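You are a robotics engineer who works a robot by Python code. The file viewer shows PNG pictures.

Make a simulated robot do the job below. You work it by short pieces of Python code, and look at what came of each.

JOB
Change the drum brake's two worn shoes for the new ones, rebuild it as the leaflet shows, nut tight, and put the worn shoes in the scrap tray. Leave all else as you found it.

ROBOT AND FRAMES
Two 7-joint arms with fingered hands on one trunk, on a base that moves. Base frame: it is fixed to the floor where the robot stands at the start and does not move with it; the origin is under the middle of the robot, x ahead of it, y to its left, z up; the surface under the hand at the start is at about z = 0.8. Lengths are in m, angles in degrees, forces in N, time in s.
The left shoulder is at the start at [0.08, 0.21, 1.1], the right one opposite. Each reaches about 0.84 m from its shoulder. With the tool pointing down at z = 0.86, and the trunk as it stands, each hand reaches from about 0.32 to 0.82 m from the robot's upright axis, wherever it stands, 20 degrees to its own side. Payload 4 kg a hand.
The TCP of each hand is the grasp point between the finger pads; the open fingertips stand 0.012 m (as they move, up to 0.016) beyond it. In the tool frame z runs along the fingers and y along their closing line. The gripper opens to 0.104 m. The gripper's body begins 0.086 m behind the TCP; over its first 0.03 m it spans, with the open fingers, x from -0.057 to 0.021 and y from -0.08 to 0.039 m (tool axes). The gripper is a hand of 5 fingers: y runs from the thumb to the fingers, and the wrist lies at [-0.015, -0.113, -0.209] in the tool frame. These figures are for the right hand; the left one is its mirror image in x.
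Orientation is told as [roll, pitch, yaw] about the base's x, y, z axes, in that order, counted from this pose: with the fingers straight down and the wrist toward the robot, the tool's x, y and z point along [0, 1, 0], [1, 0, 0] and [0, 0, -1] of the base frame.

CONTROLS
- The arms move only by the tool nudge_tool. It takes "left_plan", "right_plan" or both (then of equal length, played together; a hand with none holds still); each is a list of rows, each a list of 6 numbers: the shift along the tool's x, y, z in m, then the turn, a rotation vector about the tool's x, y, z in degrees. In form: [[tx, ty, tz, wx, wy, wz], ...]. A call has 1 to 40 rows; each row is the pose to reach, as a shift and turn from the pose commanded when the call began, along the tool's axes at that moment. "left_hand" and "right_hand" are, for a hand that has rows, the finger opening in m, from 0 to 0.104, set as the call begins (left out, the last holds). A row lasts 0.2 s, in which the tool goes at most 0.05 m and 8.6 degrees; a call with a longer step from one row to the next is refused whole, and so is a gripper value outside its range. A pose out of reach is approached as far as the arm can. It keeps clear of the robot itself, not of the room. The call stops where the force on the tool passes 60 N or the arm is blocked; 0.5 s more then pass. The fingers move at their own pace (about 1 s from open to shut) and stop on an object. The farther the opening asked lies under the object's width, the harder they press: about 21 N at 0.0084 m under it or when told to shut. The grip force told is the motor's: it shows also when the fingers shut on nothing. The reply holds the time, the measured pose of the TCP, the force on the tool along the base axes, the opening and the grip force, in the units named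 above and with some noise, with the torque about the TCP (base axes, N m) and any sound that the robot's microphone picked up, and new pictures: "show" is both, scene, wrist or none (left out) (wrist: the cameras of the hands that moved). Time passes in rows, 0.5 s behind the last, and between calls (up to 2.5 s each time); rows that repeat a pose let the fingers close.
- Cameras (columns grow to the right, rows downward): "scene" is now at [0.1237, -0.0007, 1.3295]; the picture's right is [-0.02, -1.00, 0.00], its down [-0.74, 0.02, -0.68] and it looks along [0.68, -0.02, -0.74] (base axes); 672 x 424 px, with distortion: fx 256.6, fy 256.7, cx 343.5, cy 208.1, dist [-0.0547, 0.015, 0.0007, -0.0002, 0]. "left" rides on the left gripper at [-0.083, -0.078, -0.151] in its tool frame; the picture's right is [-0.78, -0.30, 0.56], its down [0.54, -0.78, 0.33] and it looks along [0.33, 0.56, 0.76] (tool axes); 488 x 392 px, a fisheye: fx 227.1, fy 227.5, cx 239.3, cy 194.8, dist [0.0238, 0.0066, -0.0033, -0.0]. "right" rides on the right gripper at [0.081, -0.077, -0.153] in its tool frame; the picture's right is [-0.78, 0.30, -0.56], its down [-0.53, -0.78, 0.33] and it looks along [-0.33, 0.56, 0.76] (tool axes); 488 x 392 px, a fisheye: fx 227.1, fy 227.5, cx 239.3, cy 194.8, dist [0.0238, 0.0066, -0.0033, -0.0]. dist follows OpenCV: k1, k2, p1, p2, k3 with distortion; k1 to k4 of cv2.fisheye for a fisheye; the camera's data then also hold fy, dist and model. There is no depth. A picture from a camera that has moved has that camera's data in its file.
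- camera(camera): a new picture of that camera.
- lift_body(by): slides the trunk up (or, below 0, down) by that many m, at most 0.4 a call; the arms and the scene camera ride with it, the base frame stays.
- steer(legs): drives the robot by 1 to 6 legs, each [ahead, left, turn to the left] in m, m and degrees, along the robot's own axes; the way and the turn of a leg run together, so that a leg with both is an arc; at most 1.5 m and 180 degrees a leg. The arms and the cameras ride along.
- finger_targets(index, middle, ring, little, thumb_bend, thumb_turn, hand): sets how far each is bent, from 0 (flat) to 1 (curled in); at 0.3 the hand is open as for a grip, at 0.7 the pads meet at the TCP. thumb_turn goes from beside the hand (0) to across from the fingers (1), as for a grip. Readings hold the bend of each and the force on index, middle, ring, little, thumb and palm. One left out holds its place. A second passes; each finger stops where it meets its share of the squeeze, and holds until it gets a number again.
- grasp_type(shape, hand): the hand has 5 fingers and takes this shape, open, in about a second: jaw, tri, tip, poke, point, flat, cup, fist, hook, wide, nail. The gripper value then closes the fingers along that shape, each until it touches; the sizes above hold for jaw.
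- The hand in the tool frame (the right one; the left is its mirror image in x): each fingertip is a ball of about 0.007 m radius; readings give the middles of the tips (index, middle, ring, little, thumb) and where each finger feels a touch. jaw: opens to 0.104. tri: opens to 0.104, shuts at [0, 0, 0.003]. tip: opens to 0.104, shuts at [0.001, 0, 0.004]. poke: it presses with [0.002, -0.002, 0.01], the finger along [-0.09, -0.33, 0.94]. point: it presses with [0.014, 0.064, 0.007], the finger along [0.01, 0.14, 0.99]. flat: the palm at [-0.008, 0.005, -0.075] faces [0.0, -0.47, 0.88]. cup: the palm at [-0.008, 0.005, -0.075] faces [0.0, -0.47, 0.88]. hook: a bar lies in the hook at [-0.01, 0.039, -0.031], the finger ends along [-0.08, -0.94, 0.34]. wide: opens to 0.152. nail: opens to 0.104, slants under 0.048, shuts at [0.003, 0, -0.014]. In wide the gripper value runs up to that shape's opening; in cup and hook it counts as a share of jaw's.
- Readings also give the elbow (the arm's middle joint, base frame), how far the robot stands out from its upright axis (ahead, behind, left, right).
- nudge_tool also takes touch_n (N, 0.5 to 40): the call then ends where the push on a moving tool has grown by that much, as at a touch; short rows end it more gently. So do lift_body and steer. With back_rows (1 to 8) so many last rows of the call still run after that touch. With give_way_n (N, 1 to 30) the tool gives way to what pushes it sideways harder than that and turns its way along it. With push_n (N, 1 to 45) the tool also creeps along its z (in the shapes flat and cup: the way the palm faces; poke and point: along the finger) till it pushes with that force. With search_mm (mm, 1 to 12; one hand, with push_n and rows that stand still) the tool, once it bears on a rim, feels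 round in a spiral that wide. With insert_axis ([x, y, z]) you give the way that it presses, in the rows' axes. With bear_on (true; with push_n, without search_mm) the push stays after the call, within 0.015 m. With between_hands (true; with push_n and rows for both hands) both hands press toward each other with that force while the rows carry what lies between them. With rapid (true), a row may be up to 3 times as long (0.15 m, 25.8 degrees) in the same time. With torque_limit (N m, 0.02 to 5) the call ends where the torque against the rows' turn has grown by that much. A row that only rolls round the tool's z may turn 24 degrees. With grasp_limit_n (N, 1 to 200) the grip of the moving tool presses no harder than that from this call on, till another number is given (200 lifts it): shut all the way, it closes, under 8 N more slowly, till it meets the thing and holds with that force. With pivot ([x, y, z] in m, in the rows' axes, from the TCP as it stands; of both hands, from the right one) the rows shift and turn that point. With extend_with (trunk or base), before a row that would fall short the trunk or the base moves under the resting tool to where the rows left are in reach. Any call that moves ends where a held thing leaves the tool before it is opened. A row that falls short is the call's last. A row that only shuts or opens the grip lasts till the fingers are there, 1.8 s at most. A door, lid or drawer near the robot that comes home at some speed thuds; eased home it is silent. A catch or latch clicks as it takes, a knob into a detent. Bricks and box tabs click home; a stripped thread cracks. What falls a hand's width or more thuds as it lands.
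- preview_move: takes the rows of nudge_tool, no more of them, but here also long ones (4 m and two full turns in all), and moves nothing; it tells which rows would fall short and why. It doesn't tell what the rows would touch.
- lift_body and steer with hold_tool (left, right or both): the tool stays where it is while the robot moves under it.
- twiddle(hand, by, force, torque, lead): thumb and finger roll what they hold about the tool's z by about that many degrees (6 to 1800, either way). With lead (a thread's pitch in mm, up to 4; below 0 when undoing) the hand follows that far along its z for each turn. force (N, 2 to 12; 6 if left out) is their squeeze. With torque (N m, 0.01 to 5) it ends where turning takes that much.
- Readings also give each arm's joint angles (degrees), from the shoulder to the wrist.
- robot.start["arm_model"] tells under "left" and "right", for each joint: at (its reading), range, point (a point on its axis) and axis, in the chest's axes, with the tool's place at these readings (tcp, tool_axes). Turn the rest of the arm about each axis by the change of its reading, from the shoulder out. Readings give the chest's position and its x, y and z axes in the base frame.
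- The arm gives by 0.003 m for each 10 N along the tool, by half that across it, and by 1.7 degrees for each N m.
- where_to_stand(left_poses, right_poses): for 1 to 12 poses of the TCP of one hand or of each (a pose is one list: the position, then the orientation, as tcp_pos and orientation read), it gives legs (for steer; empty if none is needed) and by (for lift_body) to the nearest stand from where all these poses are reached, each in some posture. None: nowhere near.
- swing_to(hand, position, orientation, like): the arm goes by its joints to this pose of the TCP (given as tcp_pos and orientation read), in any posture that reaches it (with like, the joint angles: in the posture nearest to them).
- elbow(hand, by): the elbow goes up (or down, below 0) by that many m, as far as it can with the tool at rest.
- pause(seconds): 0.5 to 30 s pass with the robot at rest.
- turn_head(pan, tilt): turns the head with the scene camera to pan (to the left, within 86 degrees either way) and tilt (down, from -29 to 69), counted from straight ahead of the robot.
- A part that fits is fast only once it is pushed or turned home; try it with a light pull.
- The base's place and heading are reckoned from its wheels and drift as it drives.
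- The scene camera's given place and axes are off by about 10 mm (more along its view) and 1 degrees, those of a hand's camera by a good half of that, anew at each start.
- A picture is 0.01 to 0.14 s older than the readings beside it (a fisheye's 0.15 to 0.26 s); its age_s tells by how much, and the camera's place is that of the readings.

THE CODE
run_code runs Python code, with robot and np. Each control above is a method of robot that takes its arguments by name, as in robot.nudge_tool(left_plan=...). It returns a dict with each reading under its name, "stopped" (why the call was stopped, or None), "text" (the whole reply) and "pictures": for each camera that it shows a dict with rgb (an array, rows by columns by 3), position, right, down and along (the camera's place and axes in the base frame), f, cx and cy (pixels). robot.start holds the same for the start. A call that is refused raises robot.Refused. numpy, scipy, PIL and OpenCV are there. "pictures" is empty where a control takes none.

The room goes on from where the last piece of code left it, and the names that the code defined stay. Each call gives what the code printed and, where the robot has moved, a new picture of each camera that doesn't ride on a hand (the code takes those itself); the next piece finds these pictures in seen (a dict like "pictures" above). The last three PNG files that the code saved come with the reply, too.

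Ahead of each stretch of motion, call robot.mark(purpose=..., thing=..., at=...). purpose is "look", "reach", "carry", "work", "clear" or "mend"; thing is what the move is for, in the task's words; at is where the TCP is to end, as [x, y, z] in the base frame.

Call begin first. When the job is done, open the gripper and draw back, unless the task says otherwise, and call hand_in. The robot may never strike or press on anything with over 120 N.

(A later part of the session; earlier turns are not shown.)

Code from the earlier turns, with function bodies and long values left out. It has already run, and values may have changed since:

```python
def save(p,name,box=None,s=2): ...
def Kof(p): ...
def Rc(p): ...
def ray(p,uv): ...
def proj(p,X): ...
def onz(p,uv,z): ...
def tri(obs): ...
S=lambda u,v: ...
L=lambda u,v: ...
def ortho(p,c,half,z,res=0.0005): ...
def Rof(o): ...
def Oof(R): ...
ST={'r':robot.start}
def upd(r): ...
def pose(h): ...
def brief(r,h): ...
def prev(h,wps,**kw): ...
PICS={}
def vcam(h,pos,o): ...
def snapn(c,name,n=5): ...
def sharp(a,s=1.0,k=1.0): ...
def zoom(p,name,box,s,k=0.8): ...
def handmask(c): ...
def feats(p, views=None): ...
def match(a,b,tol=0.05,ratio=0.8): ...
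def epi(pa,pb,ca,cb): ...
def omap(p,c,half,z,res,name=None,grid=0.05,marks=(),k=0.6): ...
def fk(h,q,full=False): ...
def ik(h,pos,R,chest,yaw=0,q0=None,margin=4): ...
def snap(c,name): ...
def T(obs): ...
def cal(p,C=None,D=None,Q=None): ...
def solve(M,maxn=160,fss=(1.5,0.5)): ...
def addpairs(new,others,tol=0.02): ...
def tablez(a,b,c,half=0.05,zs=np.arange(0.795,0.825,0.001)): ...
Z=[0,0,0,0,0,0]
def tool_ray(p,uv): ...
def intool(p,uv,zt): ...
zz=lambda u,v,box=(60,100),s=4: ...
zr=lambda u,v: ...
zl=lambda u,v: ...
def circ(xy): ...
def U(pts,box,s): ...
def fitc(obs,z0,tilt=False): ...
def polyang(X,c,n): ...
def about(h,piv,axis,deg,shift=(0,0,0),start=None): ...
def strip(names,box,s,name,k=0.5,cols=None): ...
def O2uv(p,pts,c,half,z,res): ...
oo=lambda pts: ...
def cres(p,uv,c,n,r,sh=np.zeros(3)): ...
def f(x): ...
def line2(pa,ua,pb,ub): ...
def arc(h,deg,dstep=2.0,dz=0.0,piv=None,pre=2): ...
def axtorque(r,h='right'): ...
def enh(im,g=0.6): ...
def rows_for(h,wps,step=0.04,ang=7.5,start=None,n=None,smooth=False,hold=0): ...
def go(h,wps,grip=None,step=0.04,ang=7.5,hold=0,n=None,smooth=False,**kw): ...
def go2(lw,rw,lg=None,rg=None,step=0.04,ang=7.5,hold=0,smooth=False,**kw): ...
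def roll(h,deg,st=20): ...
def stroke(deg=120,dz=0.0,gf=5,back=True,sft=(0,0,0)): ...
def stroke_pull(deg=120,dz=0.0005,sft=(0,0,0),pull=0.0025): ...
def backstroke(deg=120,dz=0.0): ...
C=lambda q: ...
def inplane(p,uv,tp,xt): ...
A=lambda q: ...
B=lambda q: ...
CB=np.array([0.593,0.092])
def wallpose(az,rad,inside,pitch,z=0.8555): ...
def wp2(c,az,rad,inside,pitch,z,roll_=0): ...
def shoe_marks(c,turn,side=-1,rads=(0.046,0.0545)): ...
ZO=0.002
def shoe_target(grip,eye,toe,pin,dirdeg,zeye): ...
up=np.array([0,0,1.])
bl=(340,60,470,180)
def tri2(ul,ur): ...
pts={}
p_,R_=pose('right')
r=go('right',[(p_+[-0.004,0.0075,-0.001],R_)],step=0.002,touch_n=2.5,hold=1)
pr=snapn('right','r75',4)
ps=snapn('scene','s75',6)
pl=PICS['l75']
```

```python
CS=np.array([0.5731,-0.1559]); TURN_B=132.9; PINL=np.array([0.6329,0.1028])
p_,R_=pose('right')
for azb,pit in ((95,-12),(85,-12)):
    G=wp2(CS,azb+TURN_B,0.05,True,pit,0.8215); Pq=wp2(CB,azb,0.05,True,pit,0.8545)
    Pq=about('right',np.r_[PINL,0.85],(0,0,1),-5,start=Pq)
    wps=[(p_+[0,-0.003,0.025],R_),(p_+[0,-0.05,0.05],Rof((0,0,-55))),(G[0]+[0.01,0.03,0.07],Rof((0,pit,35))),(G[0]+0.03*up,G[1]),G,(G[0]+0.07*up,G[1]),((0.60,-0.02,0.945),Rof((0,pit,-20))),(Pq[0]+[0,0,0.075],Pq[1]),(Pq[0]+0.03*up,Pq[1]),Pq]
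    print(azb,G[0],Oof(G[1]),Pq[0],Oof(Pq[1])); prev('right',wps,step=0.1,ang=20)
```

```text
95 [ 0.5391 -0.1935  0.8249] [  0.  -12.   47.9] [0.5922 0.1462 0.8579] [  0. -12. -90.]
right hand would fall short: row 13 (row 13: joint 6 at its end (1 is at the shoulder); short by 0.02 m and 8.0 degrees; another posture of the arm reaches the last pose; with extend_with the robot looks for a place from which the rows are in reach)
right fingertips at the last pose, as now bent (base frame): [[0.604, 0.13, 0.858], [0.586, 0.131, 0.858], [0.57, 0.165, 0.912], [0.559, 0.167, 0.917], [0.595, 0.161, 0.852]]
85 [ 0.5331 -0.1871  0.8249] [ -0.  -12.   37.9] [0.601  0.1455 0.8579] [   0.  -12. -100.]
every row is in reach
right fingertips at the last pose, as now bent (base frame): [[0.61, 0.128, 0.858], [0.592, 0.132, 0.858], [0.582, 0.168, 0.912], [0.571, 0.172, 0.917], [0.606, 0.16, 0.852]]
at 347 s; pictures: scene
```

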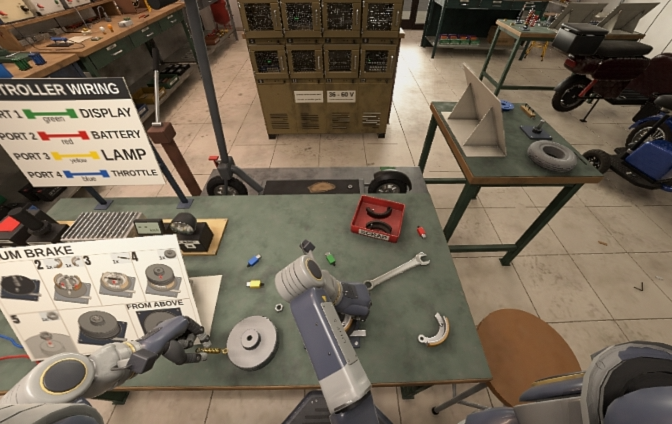

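```python
p_,R_=pose('right')
r=go('right',[(p_+[-0.001,0.0022,0],R_)],step=0.001,touch_n=1.5)
pr=snapn('right','r76',3); omap(pr,(0.595,0.075),0.06,0.845,0.00013,'a.png',grid=0.02)
AZB=85; PITB=-12
GB=wp2(CS,AZB+TURN_B,0.05,True,PITB,0.8215)
robot.mark(purpose='reach',thing='new shoe (left)',at=[float(x) for x in GB[0]])
p_,R_=pose('right')
wps=[(p_+[0,-0.004,0.004],R_),(p_+[0,-0.006,0.025],R_),(p_+[0,-0.05,0.045],Rof((0,0,-55))),(GB[0]+[0.012,0.03,0.055],Rof((0,PITB,28))),(GB[0]+0.025*up,GB[1])]
r=go('right',wps,grip=0.019,step=0.03,ang=8,smooth=True,hold=1)
pr=snapn('right','r77',4); save(pr,'b.png',None,2)
omap(pr,(0.56,-0.16),0.07,0.8235,0.00015,'c.png',grid=0.02,marks=shoe_marks(CS,TURN_B,1))
```

```text
right t 347.9 stop: stopped in row 3 (right hand): the force on the tool changed by as much as was asked; the commanded pose now lies on the row's line, as far along as the tool got | p [0.6006, 0.0474, 0.8592] o [-3.6, 4.1, -77.6] F [0.0, -1.9, 0.7] M [0.03, -0.04, -0.01] gap 0.0163 gf 0.2 ff [0.9, 0.1, 0.0, 0.0, 0.4, 0.1]
    right joints allow a turn about the tool's z of: [110.0, -150.0] / stopped in row 3 (right hand): the force on the tool changed by as much as was asked; the commanded pose now lies on the row's line, as far along as the tool got
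right t 353.1 stop: None | p [0.5369, -0.1867, 0.8496] o [0.1, -12.2, 37.8] F [-0.4, -0.4, 0.9] M [0.0, -0.01, 0.01] gap 0.019 gf 0.0 ff [0.1, 0.0, 0.1, 0.0, 0.0, 0.0]
    right joints allow a turn about the tool's z of: [70.0, -180.0]
at 353 s; pictures: scene, a.png, b.png, c.png
```

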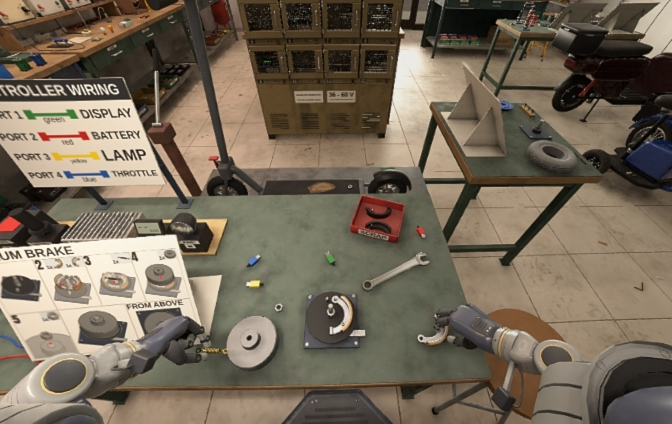

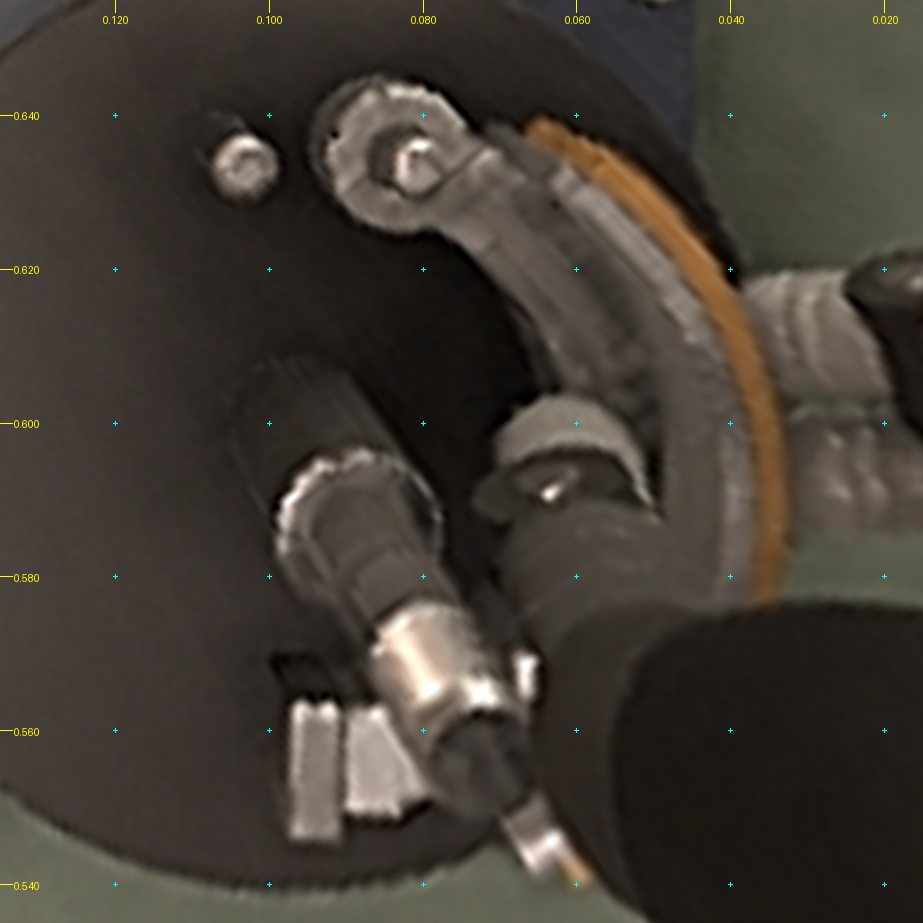

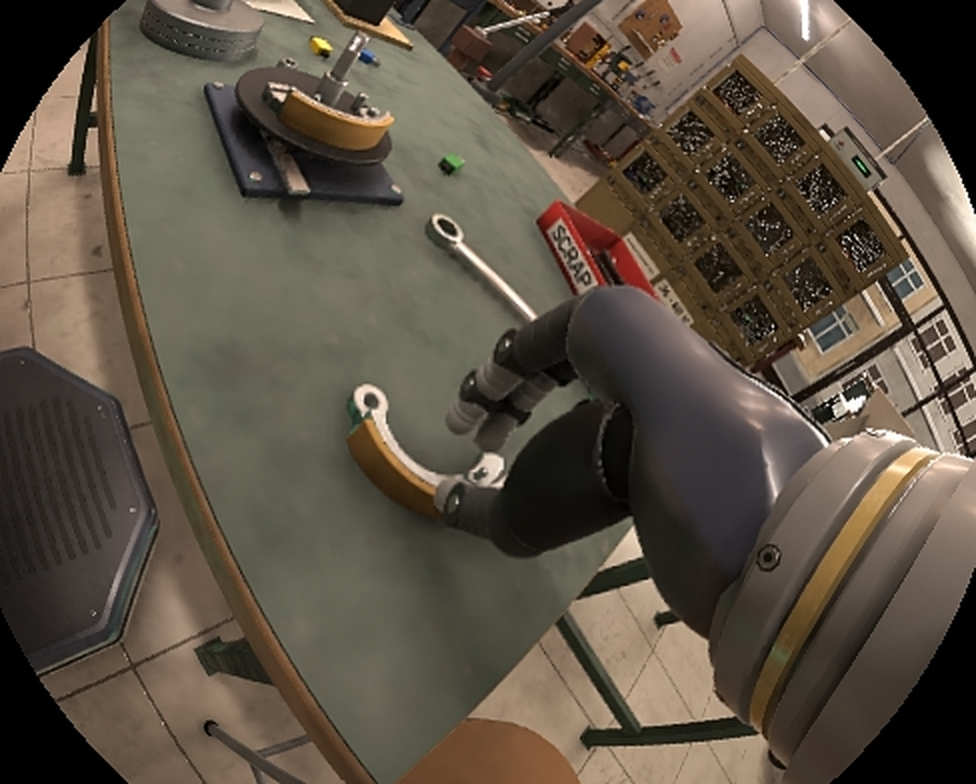

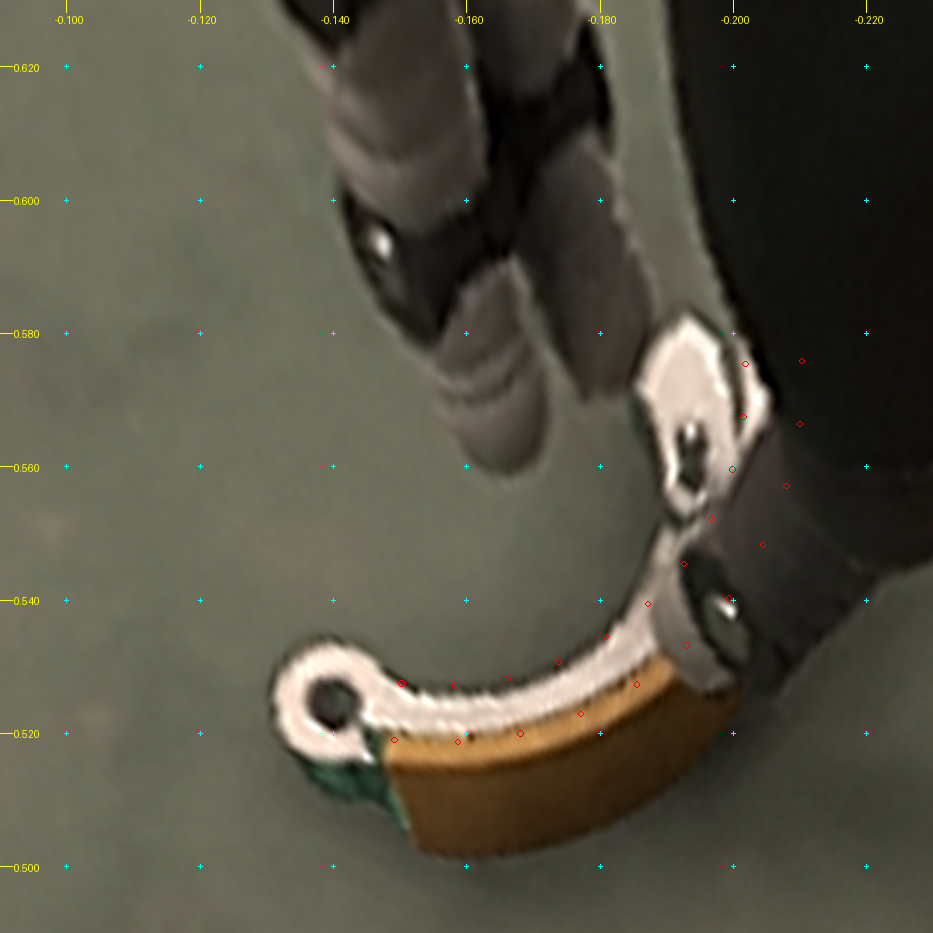

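```python
def opx(c,half,res,u,v): return np.array([c[0]+half-v*res,c[1]+half-u*res])
omap(pr,(0.56,-0.16),0.07,0.8115,0.00015,'a.png',grid=0.02)
ps=snapn('scene','s77',5); omap(ps,(0.56,-0.16),0.07,0.8115,0.00015,'b.png',grid=0.02)
# lining top outer edge in the z=0.8235 map
e_=[opx((0.56,-0.16),0.07,0.00015,u,v) for u,v in [(388,762),(440,769),(500,764),(560,748),(620,719),(672,682)]]
print(np.array(e_))
from scipy.optimize import least_squares
s=least_squares(lambda c:[np.linalg.norm(q-c)-0.0543 for q in e_],CS); print(s.x,s.fun)
```

```text
[[ 0.5157 -0.1482]
 [ 0.5147 -0.156 ]
 [ 0.5154 -0.165 ]
 [ 0.5178 -0.174 ]
 [ 0.5222 -0.183 ]
 [ 0.5277 -0.1908]]
[ 0.5691 -0.1559] [-0.0003  0.0002  0.0002  0.0001 -0.0001 -0.0001]
at 353 s; pictures: a.png, b.png
```

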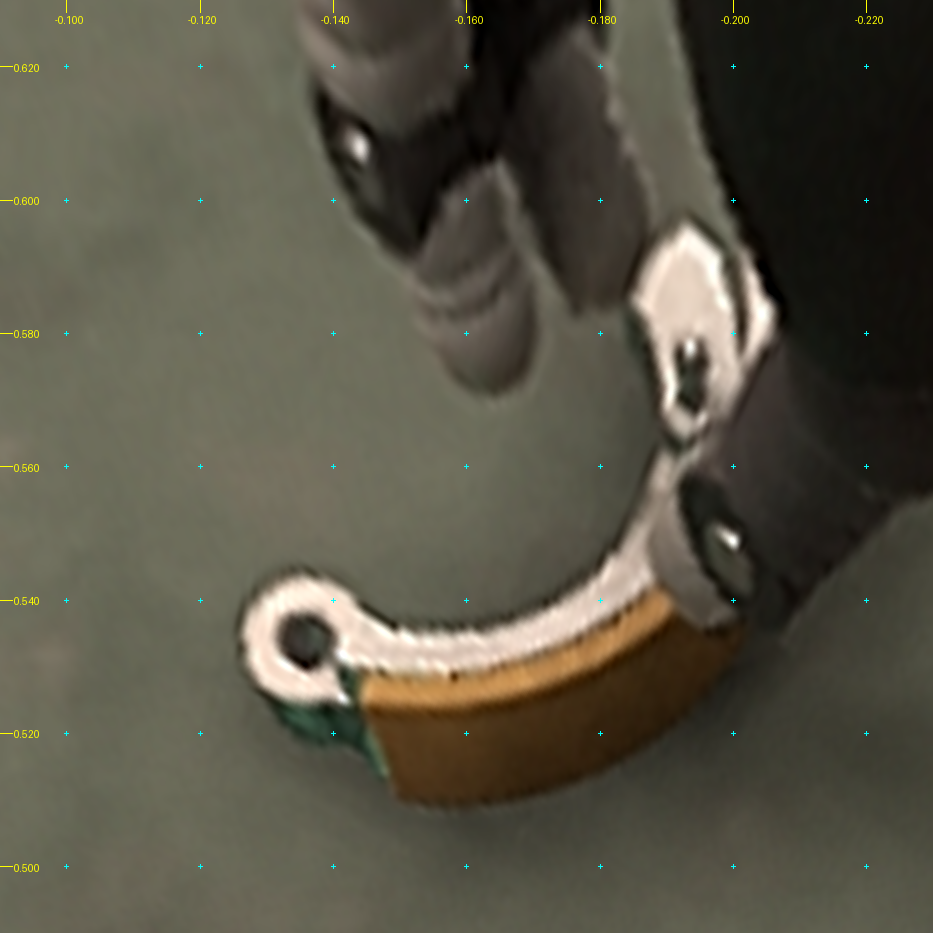

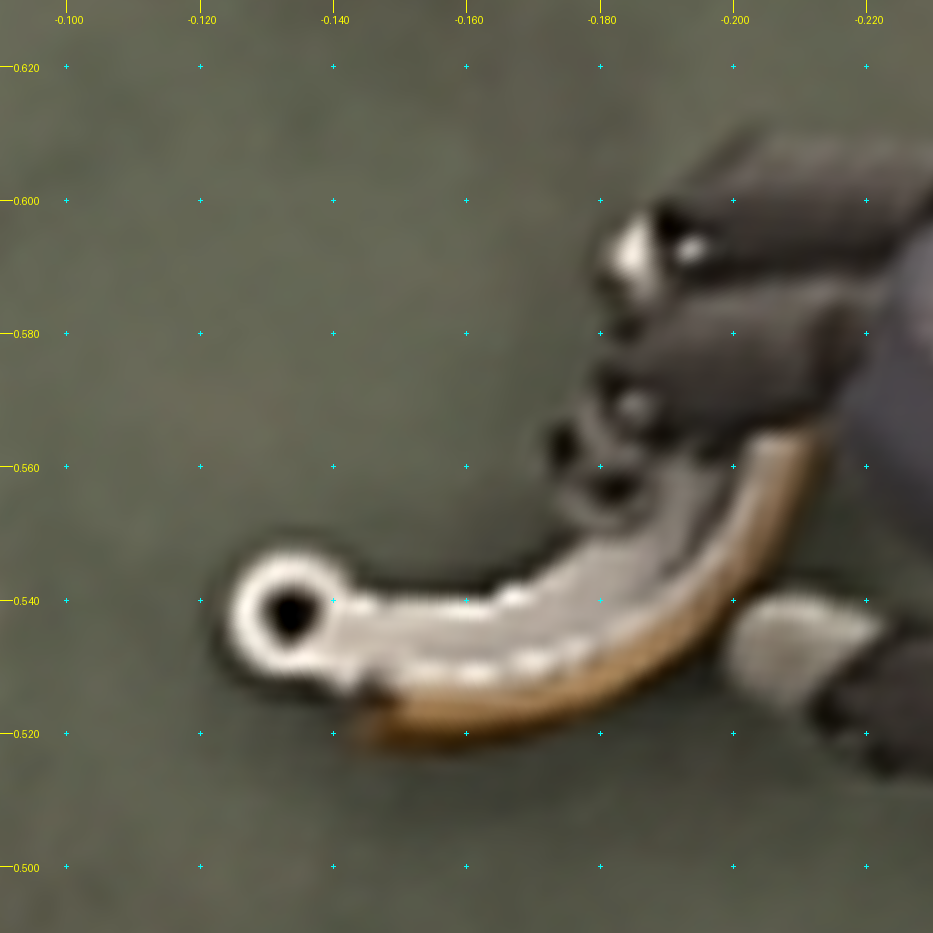

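```python
CS=np.array([0.5695,-0.157])
GB=wp2(CS,AZB+TURN_B,0.0497,True,PITB,0.821)
robot.mark(purpose='reach',thing='new shoe (left)',at=[float(x) for x in GB[0]])
r=go('right',[(GB[0]+[0,0,0.014],GB[1]),GB],step=0.005,touch_n=3,hold=1)
pr=snapn('right','r78',2)
omap(pr,(0.56,-0.16),0.07,0.8235,0.00015,'a.png',grid=0.02,marks=shoe_marks(CS,TURN_B,1))
if r['stopped'] is None:
    r=upd(robot.nudge_tool(right_plan=[Z]*7,right_hand=0.0,grasp_limit_n=14)); brief(r,'right')
    print(r['right_fingertips'],r['right_touch'])
    GRIPB=pose('right')
    pr=snapn('right','r79',3); ps=snapn('scene','s79',4)
    omap(pr,(0.56,-0.16),0.07,0.8115,0.00015,'b.png',grid=0.02); omap(ps,(0.56,-0.16),0.07,0.8115,0.00015,'c.png',grid=0.02)
```

```text
right t 354.7 stop: None | p [0.529, -0.1883, 0.825] o [-0.4, -11.9, 38.5] F [-0.4, 0.7, -0.7] M [0.01, 0.01, -0.03] gap 0.019 gf 0.0 ff [0.0, 0.0, 0.1, 0.0, 0.1, 0.0]
    right joints allow a turn about the tool's z of: [60.0, -180.0]
right t 357.0 stop: None | p [0.5293, -0.1886, 0.8247] o [-0.4, -11.9, 38.5] F [0.4, 0.3, -0.4] M [0.01, 0.01, -0.03] gap 0.0064 gf 13.7 ff [6.7, 6.0, 0.0, 0.0, 12.5, 0.1]
    right joints allow a turn about the tool's z of: [60.0, -180.0]
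[[0.0087, 0.0081, 0.0039], [-0.0083, 0.0104, 0.0027], [-0.0247, -0.0049, -0.0654], [-0.0372, -0.0061, -0.0699], [0.0002, -0.0103, 0.002]] [[0.0104, 0.0045, 0.0031], [-0.0101, 0.0052, 0.003], None, None, [0.0009, -0.0044, 0.0023]]
at 357 s; pictures: scene, a.png, b.png, c.png
```

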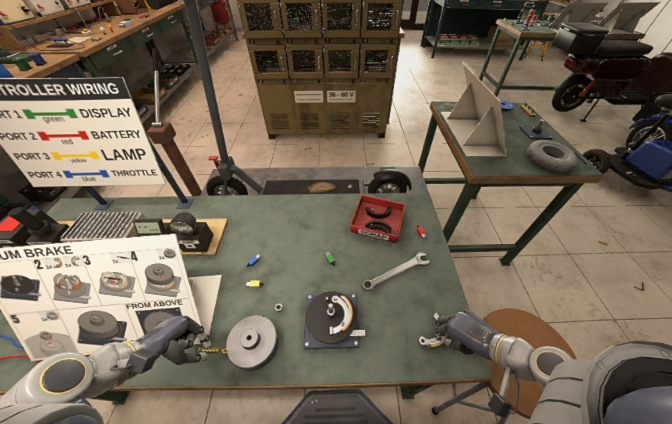

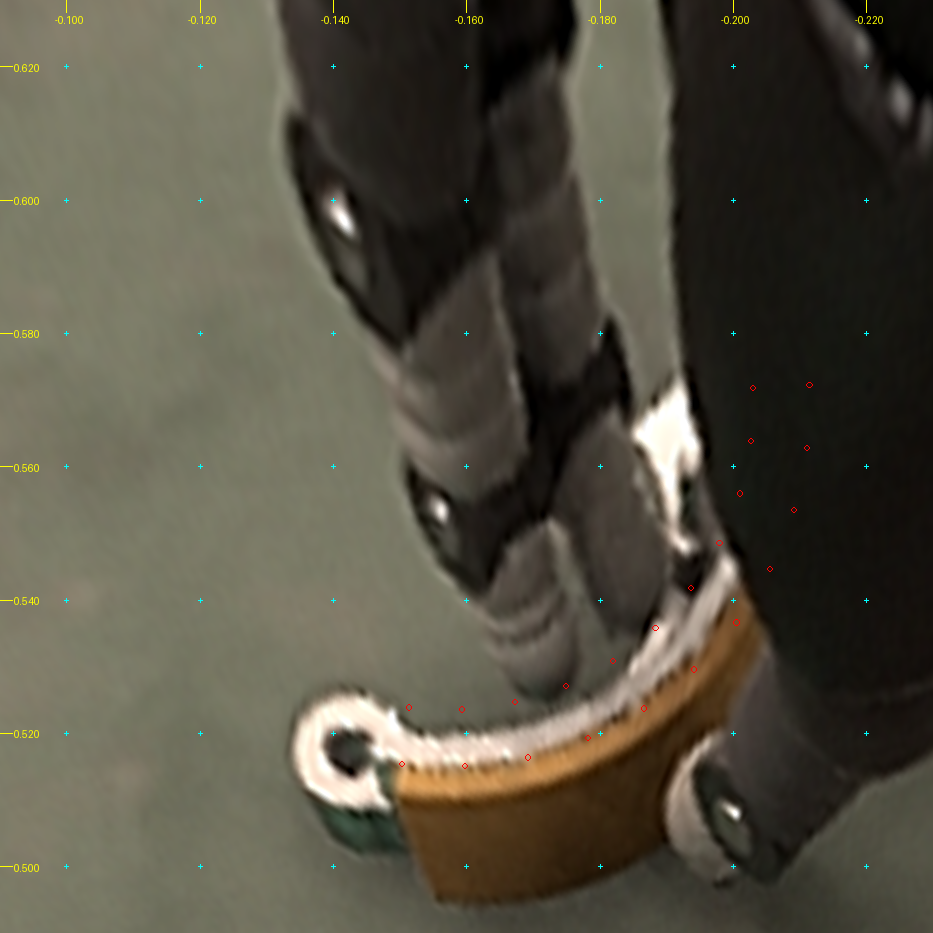

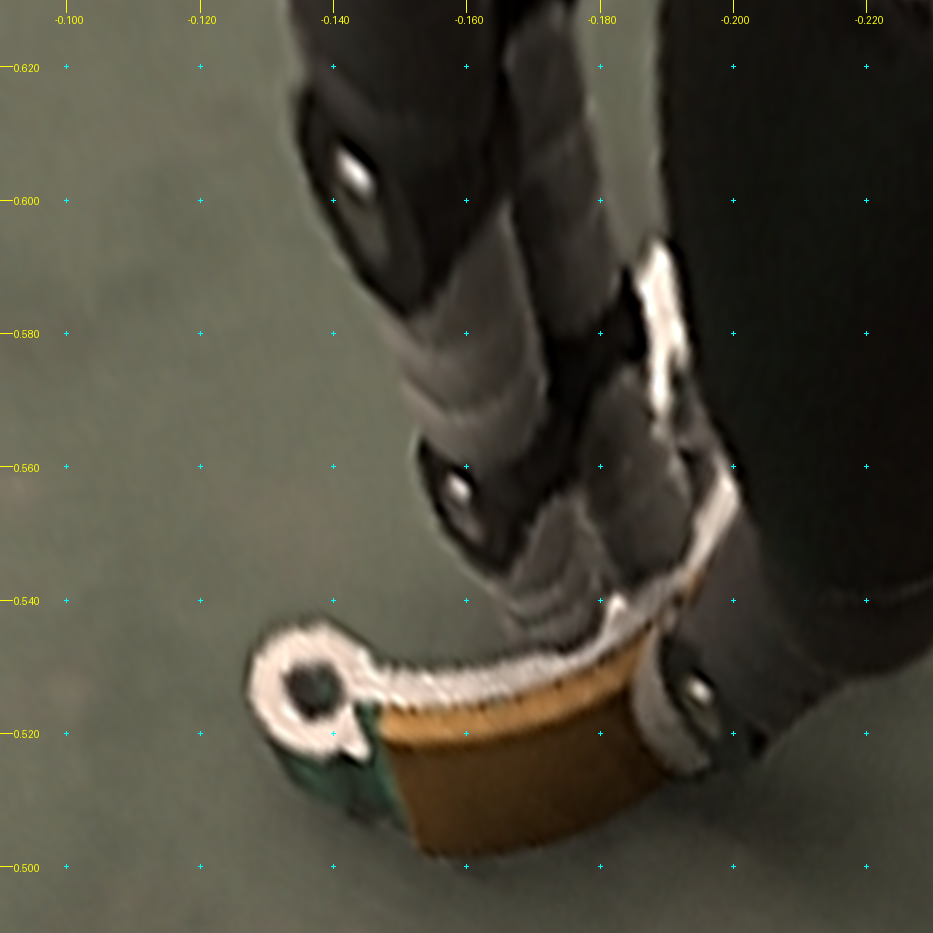

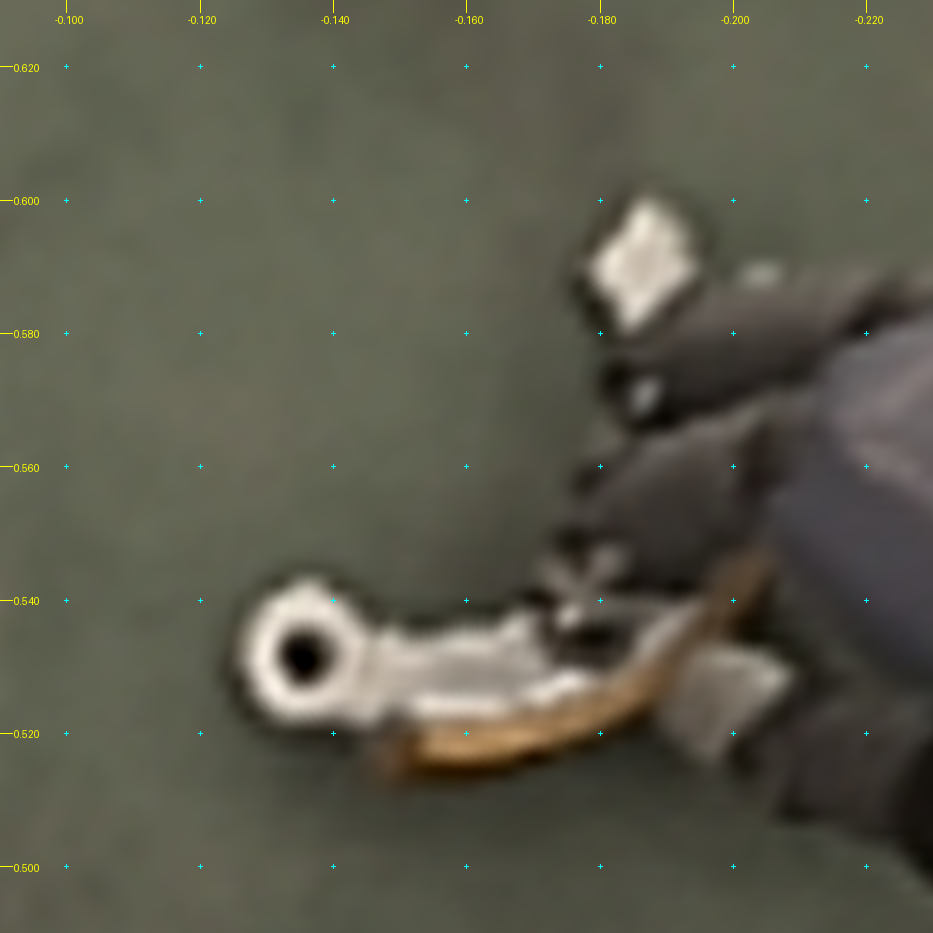

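```python
eB=np.array([0.528,-0.137,0.8135]); tB=eB+0.0795*np.array([np.cos(np.radians(-36.8)),np.sin(np.radians(-36.8)),0])
p_,R_=GRIPB; eB_t=R_.T@(eB-p_); tB_t=R_.T@(tB-p_)
PB=shoe_target(GRIPB,eB,tB,PINL,180.0,0.847); print(PB[0],Oof(PB[1]))
wps=[(p_+0.03*up,R_),(p_+[0.03,0.05,0.08],Rof((0,PITB,20))),((0.60,-0.02,0.945),Rof((0,PITB,-30))),(PB[0]+[0,-0.015,0.082],Rof(np.array(Oof(PB[1]))+[0,0,10])),(PB[0]+[0,0.002,0.06],PB[1]),(PB[0]+0.025*up,PB[1])]
rr=prev('right',wps+[PB],step=0.03,ang=7)
if rr['text'].startswith('every row'):
    robot.mark(purpose='carry',thing='new shoe (left)',at=[float(x) for x in PB[0]])
    r=go('right',wps,step=0.025,ang=6,smooth=True,hold=2)
    print(r['right_fingertips'],r['right_touch'])
    pr=snapn('right','r80',4); pl=snapn('left','l80',6)
    save(pr,'a.png',None,2); save(pl,'b.png',None,2)
    p_,R_=pose('right'); e=p_+R_@eB_t; t=p_+R_@tB_t; print(e,t)
    omap(pr,(0.595,0.11),0.06,e[2]-ZO,0.00013,'c.png',grid=0.02,marks=[tuple(e[:2]),tuple(t[:2])])
```

```text
[0.6009 0.1433 0.8582] [  -0.4  -11.9 -104.7]
every row is in reach
right fingertips at the last pose, as now bent (base frame): [[0.608, 0.133, 0.857], [0.592, 0.135, 0.858], [0.583, 0.167, 0.922], [0.572, 0.172, 0.927], [0.604, 0.153, 0.855]]
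right t 364.1 stop: None | p [0.6025, 0.1429, 0.8844] o [-0.8, -11.9, -105.0] F [-1.0, 1.6, -0.2] M [-0.02, -0.01, 0.0] gap 0.0058 gf 14.0 ff [7.4, 5.7, 0.0, 0.1, 12.7, 0.0]
    right joints allow a turn about the tool's z of: [10.0, -70.0]
[[0.0087, 0.0081, 0.0039], [-0.0079, 0.0081, 0.0034], [-0.0251, -0.0042, -0.0657], [-0.0372, -0.0061, -0.0699], [0.0005, -0.0099, 0.0013]] [[0.0102, 0.004, 0.003], [-0.0086, 0.0041, 0.0044], None, None, [0.0016, -0.005, 0.0027]]
[0.6341 0.1022 0.8729] [0.5546 0.1027 0.8734]
at 364 s; pictures: scene, a.png, b.png, c.png
```

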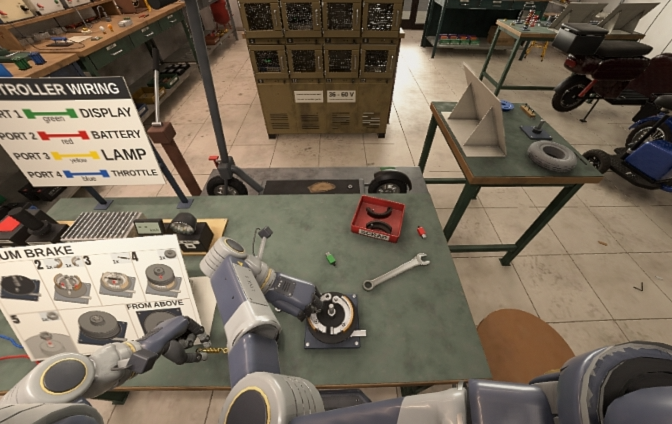

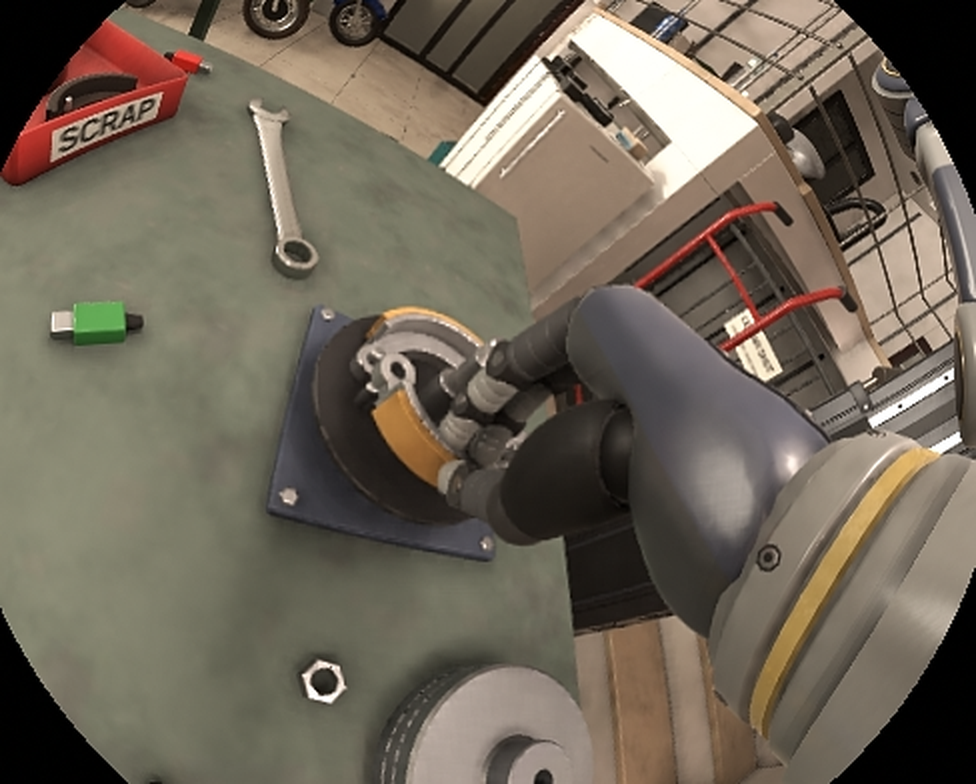

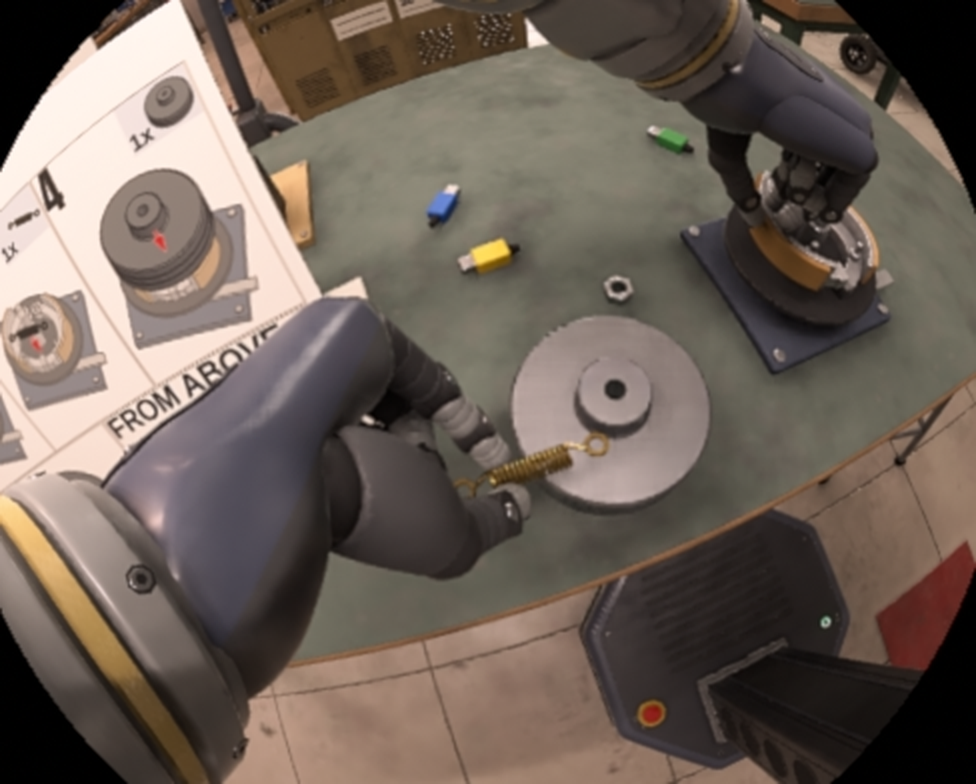

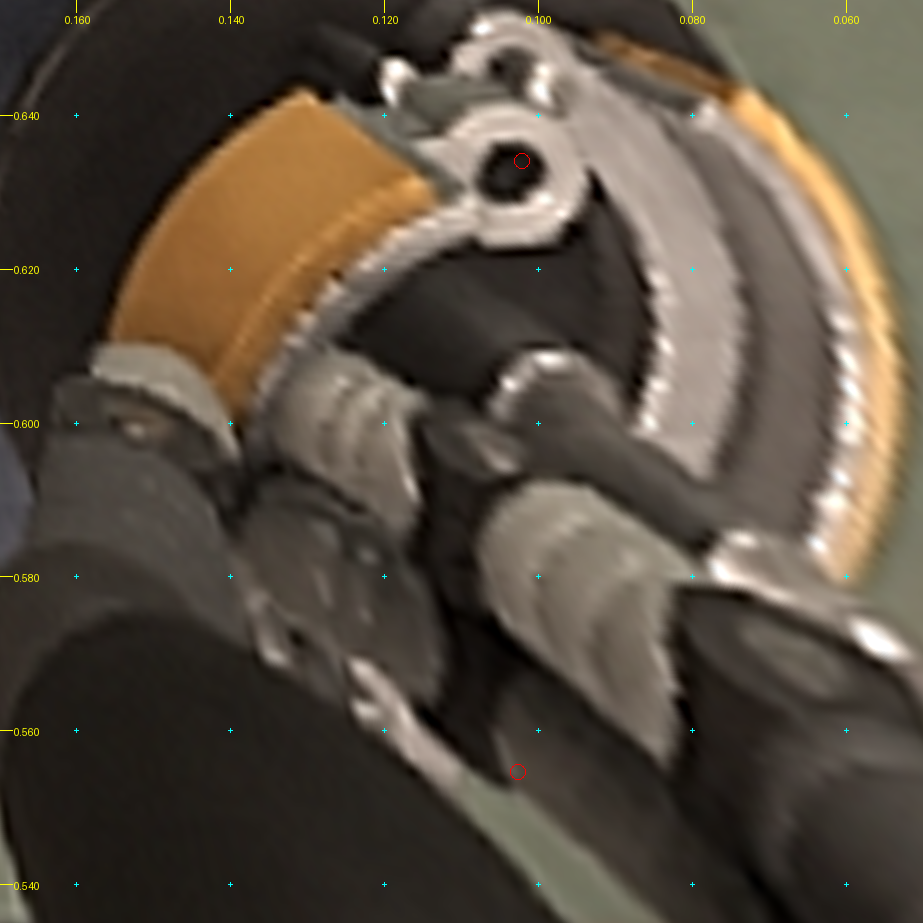

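```python
ps=snapn('scene','s80',8)
bs=(295,280,375,350); br=(165,150,275,250); bl=(355,70,455,170)
zoom(ps,'a.png',bs,12); zoom(pr,'b.png',br,8); zoom(pl,'c.png',bl,9)
print(ST['r']['right_elbow'],ST['r']['right_joint angles'])
```

```text
[0.3726, 0.1502, 1.1331] [103.1, -63.2, -97.9, 42.5, -98.3, -112.5, 135.4]
at 364 s; pictures: a.png, b.png, c.png
```

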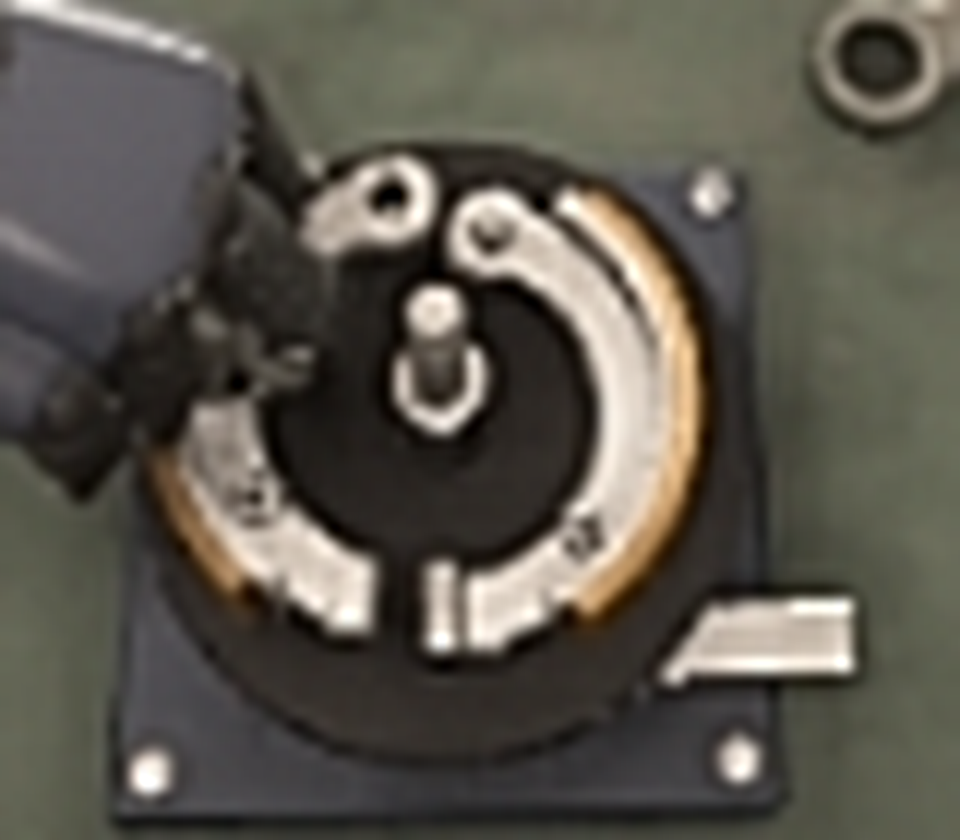

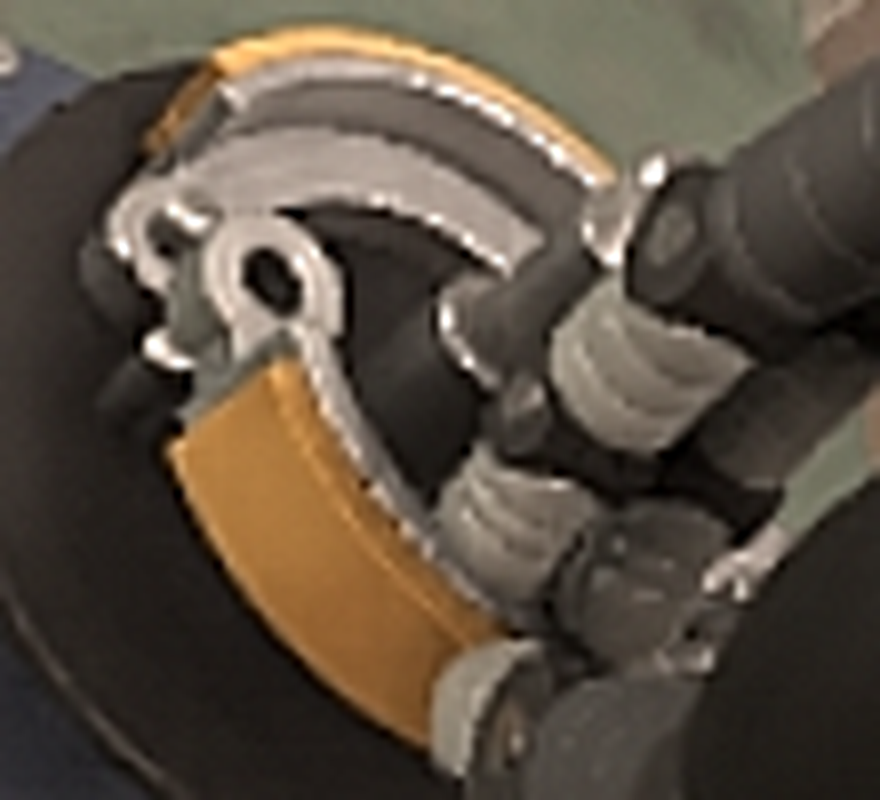

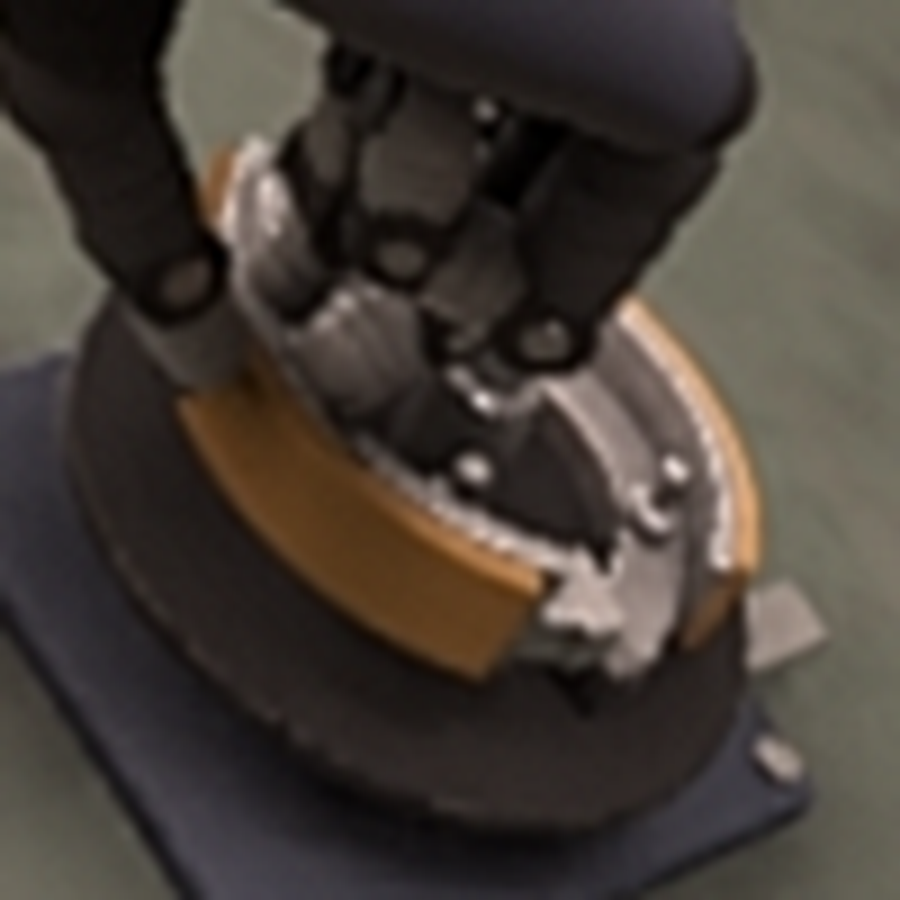

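```python
def t3(us=None,ur=None,ul=None):
    ob=[]
    if us: ob.append((ps,U(us,bs,12)))
    if ur: ob.append((pr,U(ur,br,8)))
    if ul: ob.append((pl,U(ul,bl,9)))
    return T(ob)
for n,a in [('eyeB',dict(us=(387,196),ur=(272,281))),('eyeA',dict(us=(494,236),ur=(166,236))),('rpin',dict(us=(494,229),ur=(195,217))),('collar',dict(us=(441,385),ur=(492,327))),('postB',dict(us=(250,489),ul=(472,470))),('postA',dict(us=(587,530),ul=(677,468))),('toeB',dict(us=(369,634),ul=(623,620))),('linB',dict(us=(236,597),ul=(537,590))),('linA',dict(us=(593,617),ul=(755,570))),('linB_eye',dict(ur=(280,368),ul=(228,150))),('wallA_eye',dict(us=(565,205),ur=(230,98)))]:
    o=t3(**a); pts[n]=o[0]; print(n,o)
print('lpin on z',onz(cal(pr),U((173,345),br,8),0.849),onz(cal(pr),U((195,217),br,8),0.849), onz(cal(pr),U((166,236),br,8),0.845))
```

```text
eyeB (array([0.6324, 0.103 , 0.8704]), [array([-0.1,  0.1]), array([-0.1, -0.2])])
eyeA (array([0.6345, 0.0801, 0.8438]), [array([ 0.2, -0.2]), array([0.3, 0.6])])
rpin (array([0.6335, 0.0802, 0.8498]), [array([ 0.1, -0.1]), array([0.2, 0.4])])
collar (array([0.5954, 0.091 , 0.8635]), [array([ 0.3, -0.3]), array([0.4, 0.9])])
postB (array([0.5687, 0.1289, 0.8819]), [array([0., 0.]), array([-0., -0.])])
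postA (array([0.5675, 0.063 , 0.8601]), [array([-0.1, -0.8]), array([0.6, 1. ])])
toeB (array([0.5455, 0.1061, 0.8668]), [array([-0. , -0.1]), array([0.1, 0.2])])
linB (array([0.5493, 0.1311, 0.8792]), [array([-0., -0.]), array([0. , 0.1])])
linA (array([0.5488, 0.0621, 0.8592]), [array([0. , 0.2]), array([-0.1, -0.2])])
linB_eye (array([0.6359, 0.1226, 0.8817]), [array([ 0.6, -1. ]), array([-0.6,  0.4])])
wallA_eye (array([0.6345, 0.065 , 0.858 ]), [array([-0.,  0.]), array([-0.1, -0.1])])
lpin on z [0.6343 0.1002 0.849 ] [0.6333 0.079  0.849 ] [0.6354 0.0805 0.845 ]
at 364 s; pictures: none, as the robot has not moved
```

```python
e=pts['eyeB']; p_,R_=pose('right'); eB_t=R_.T@(e-p_)
w=about('right',e,(0,1,0),3.0); w=about('right',e,(0,0,1),1.5,shift=(0.0014,-0.0008,-0.0055),start=w)
r=go('right',[w],n=3,hold=2)
pr=snapn('right','r81',4); ps=snapn('scene','s81',8); pl=snapn('left','l81',6)
zoom(ps,'a.png',bs,12); zoom(pr,'b.png',br,8); zoom(pl,'c.png',bl,9)
p_,R_=pose('right'); print(p_+R_@eB_t)
```

```text
right t 365.2 stop: None | p [0.6027, 0.1425, 0.8802] o [-3.4, -12.6, -102.8] F [0.4, -0.2, -0.5] M [0.06, 0.0, -0.02] gap 0.0053 gf 14.3 ff [7.3, 5.8, 0.1, 0.0, 12.9, 0.0]
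    right joints allow a turn about the tool's z of: [0.0, -70.0]
[0.633  0.1034 0.8649]
at 365 s; pictures: scene, a.png, b.png, c.png
```

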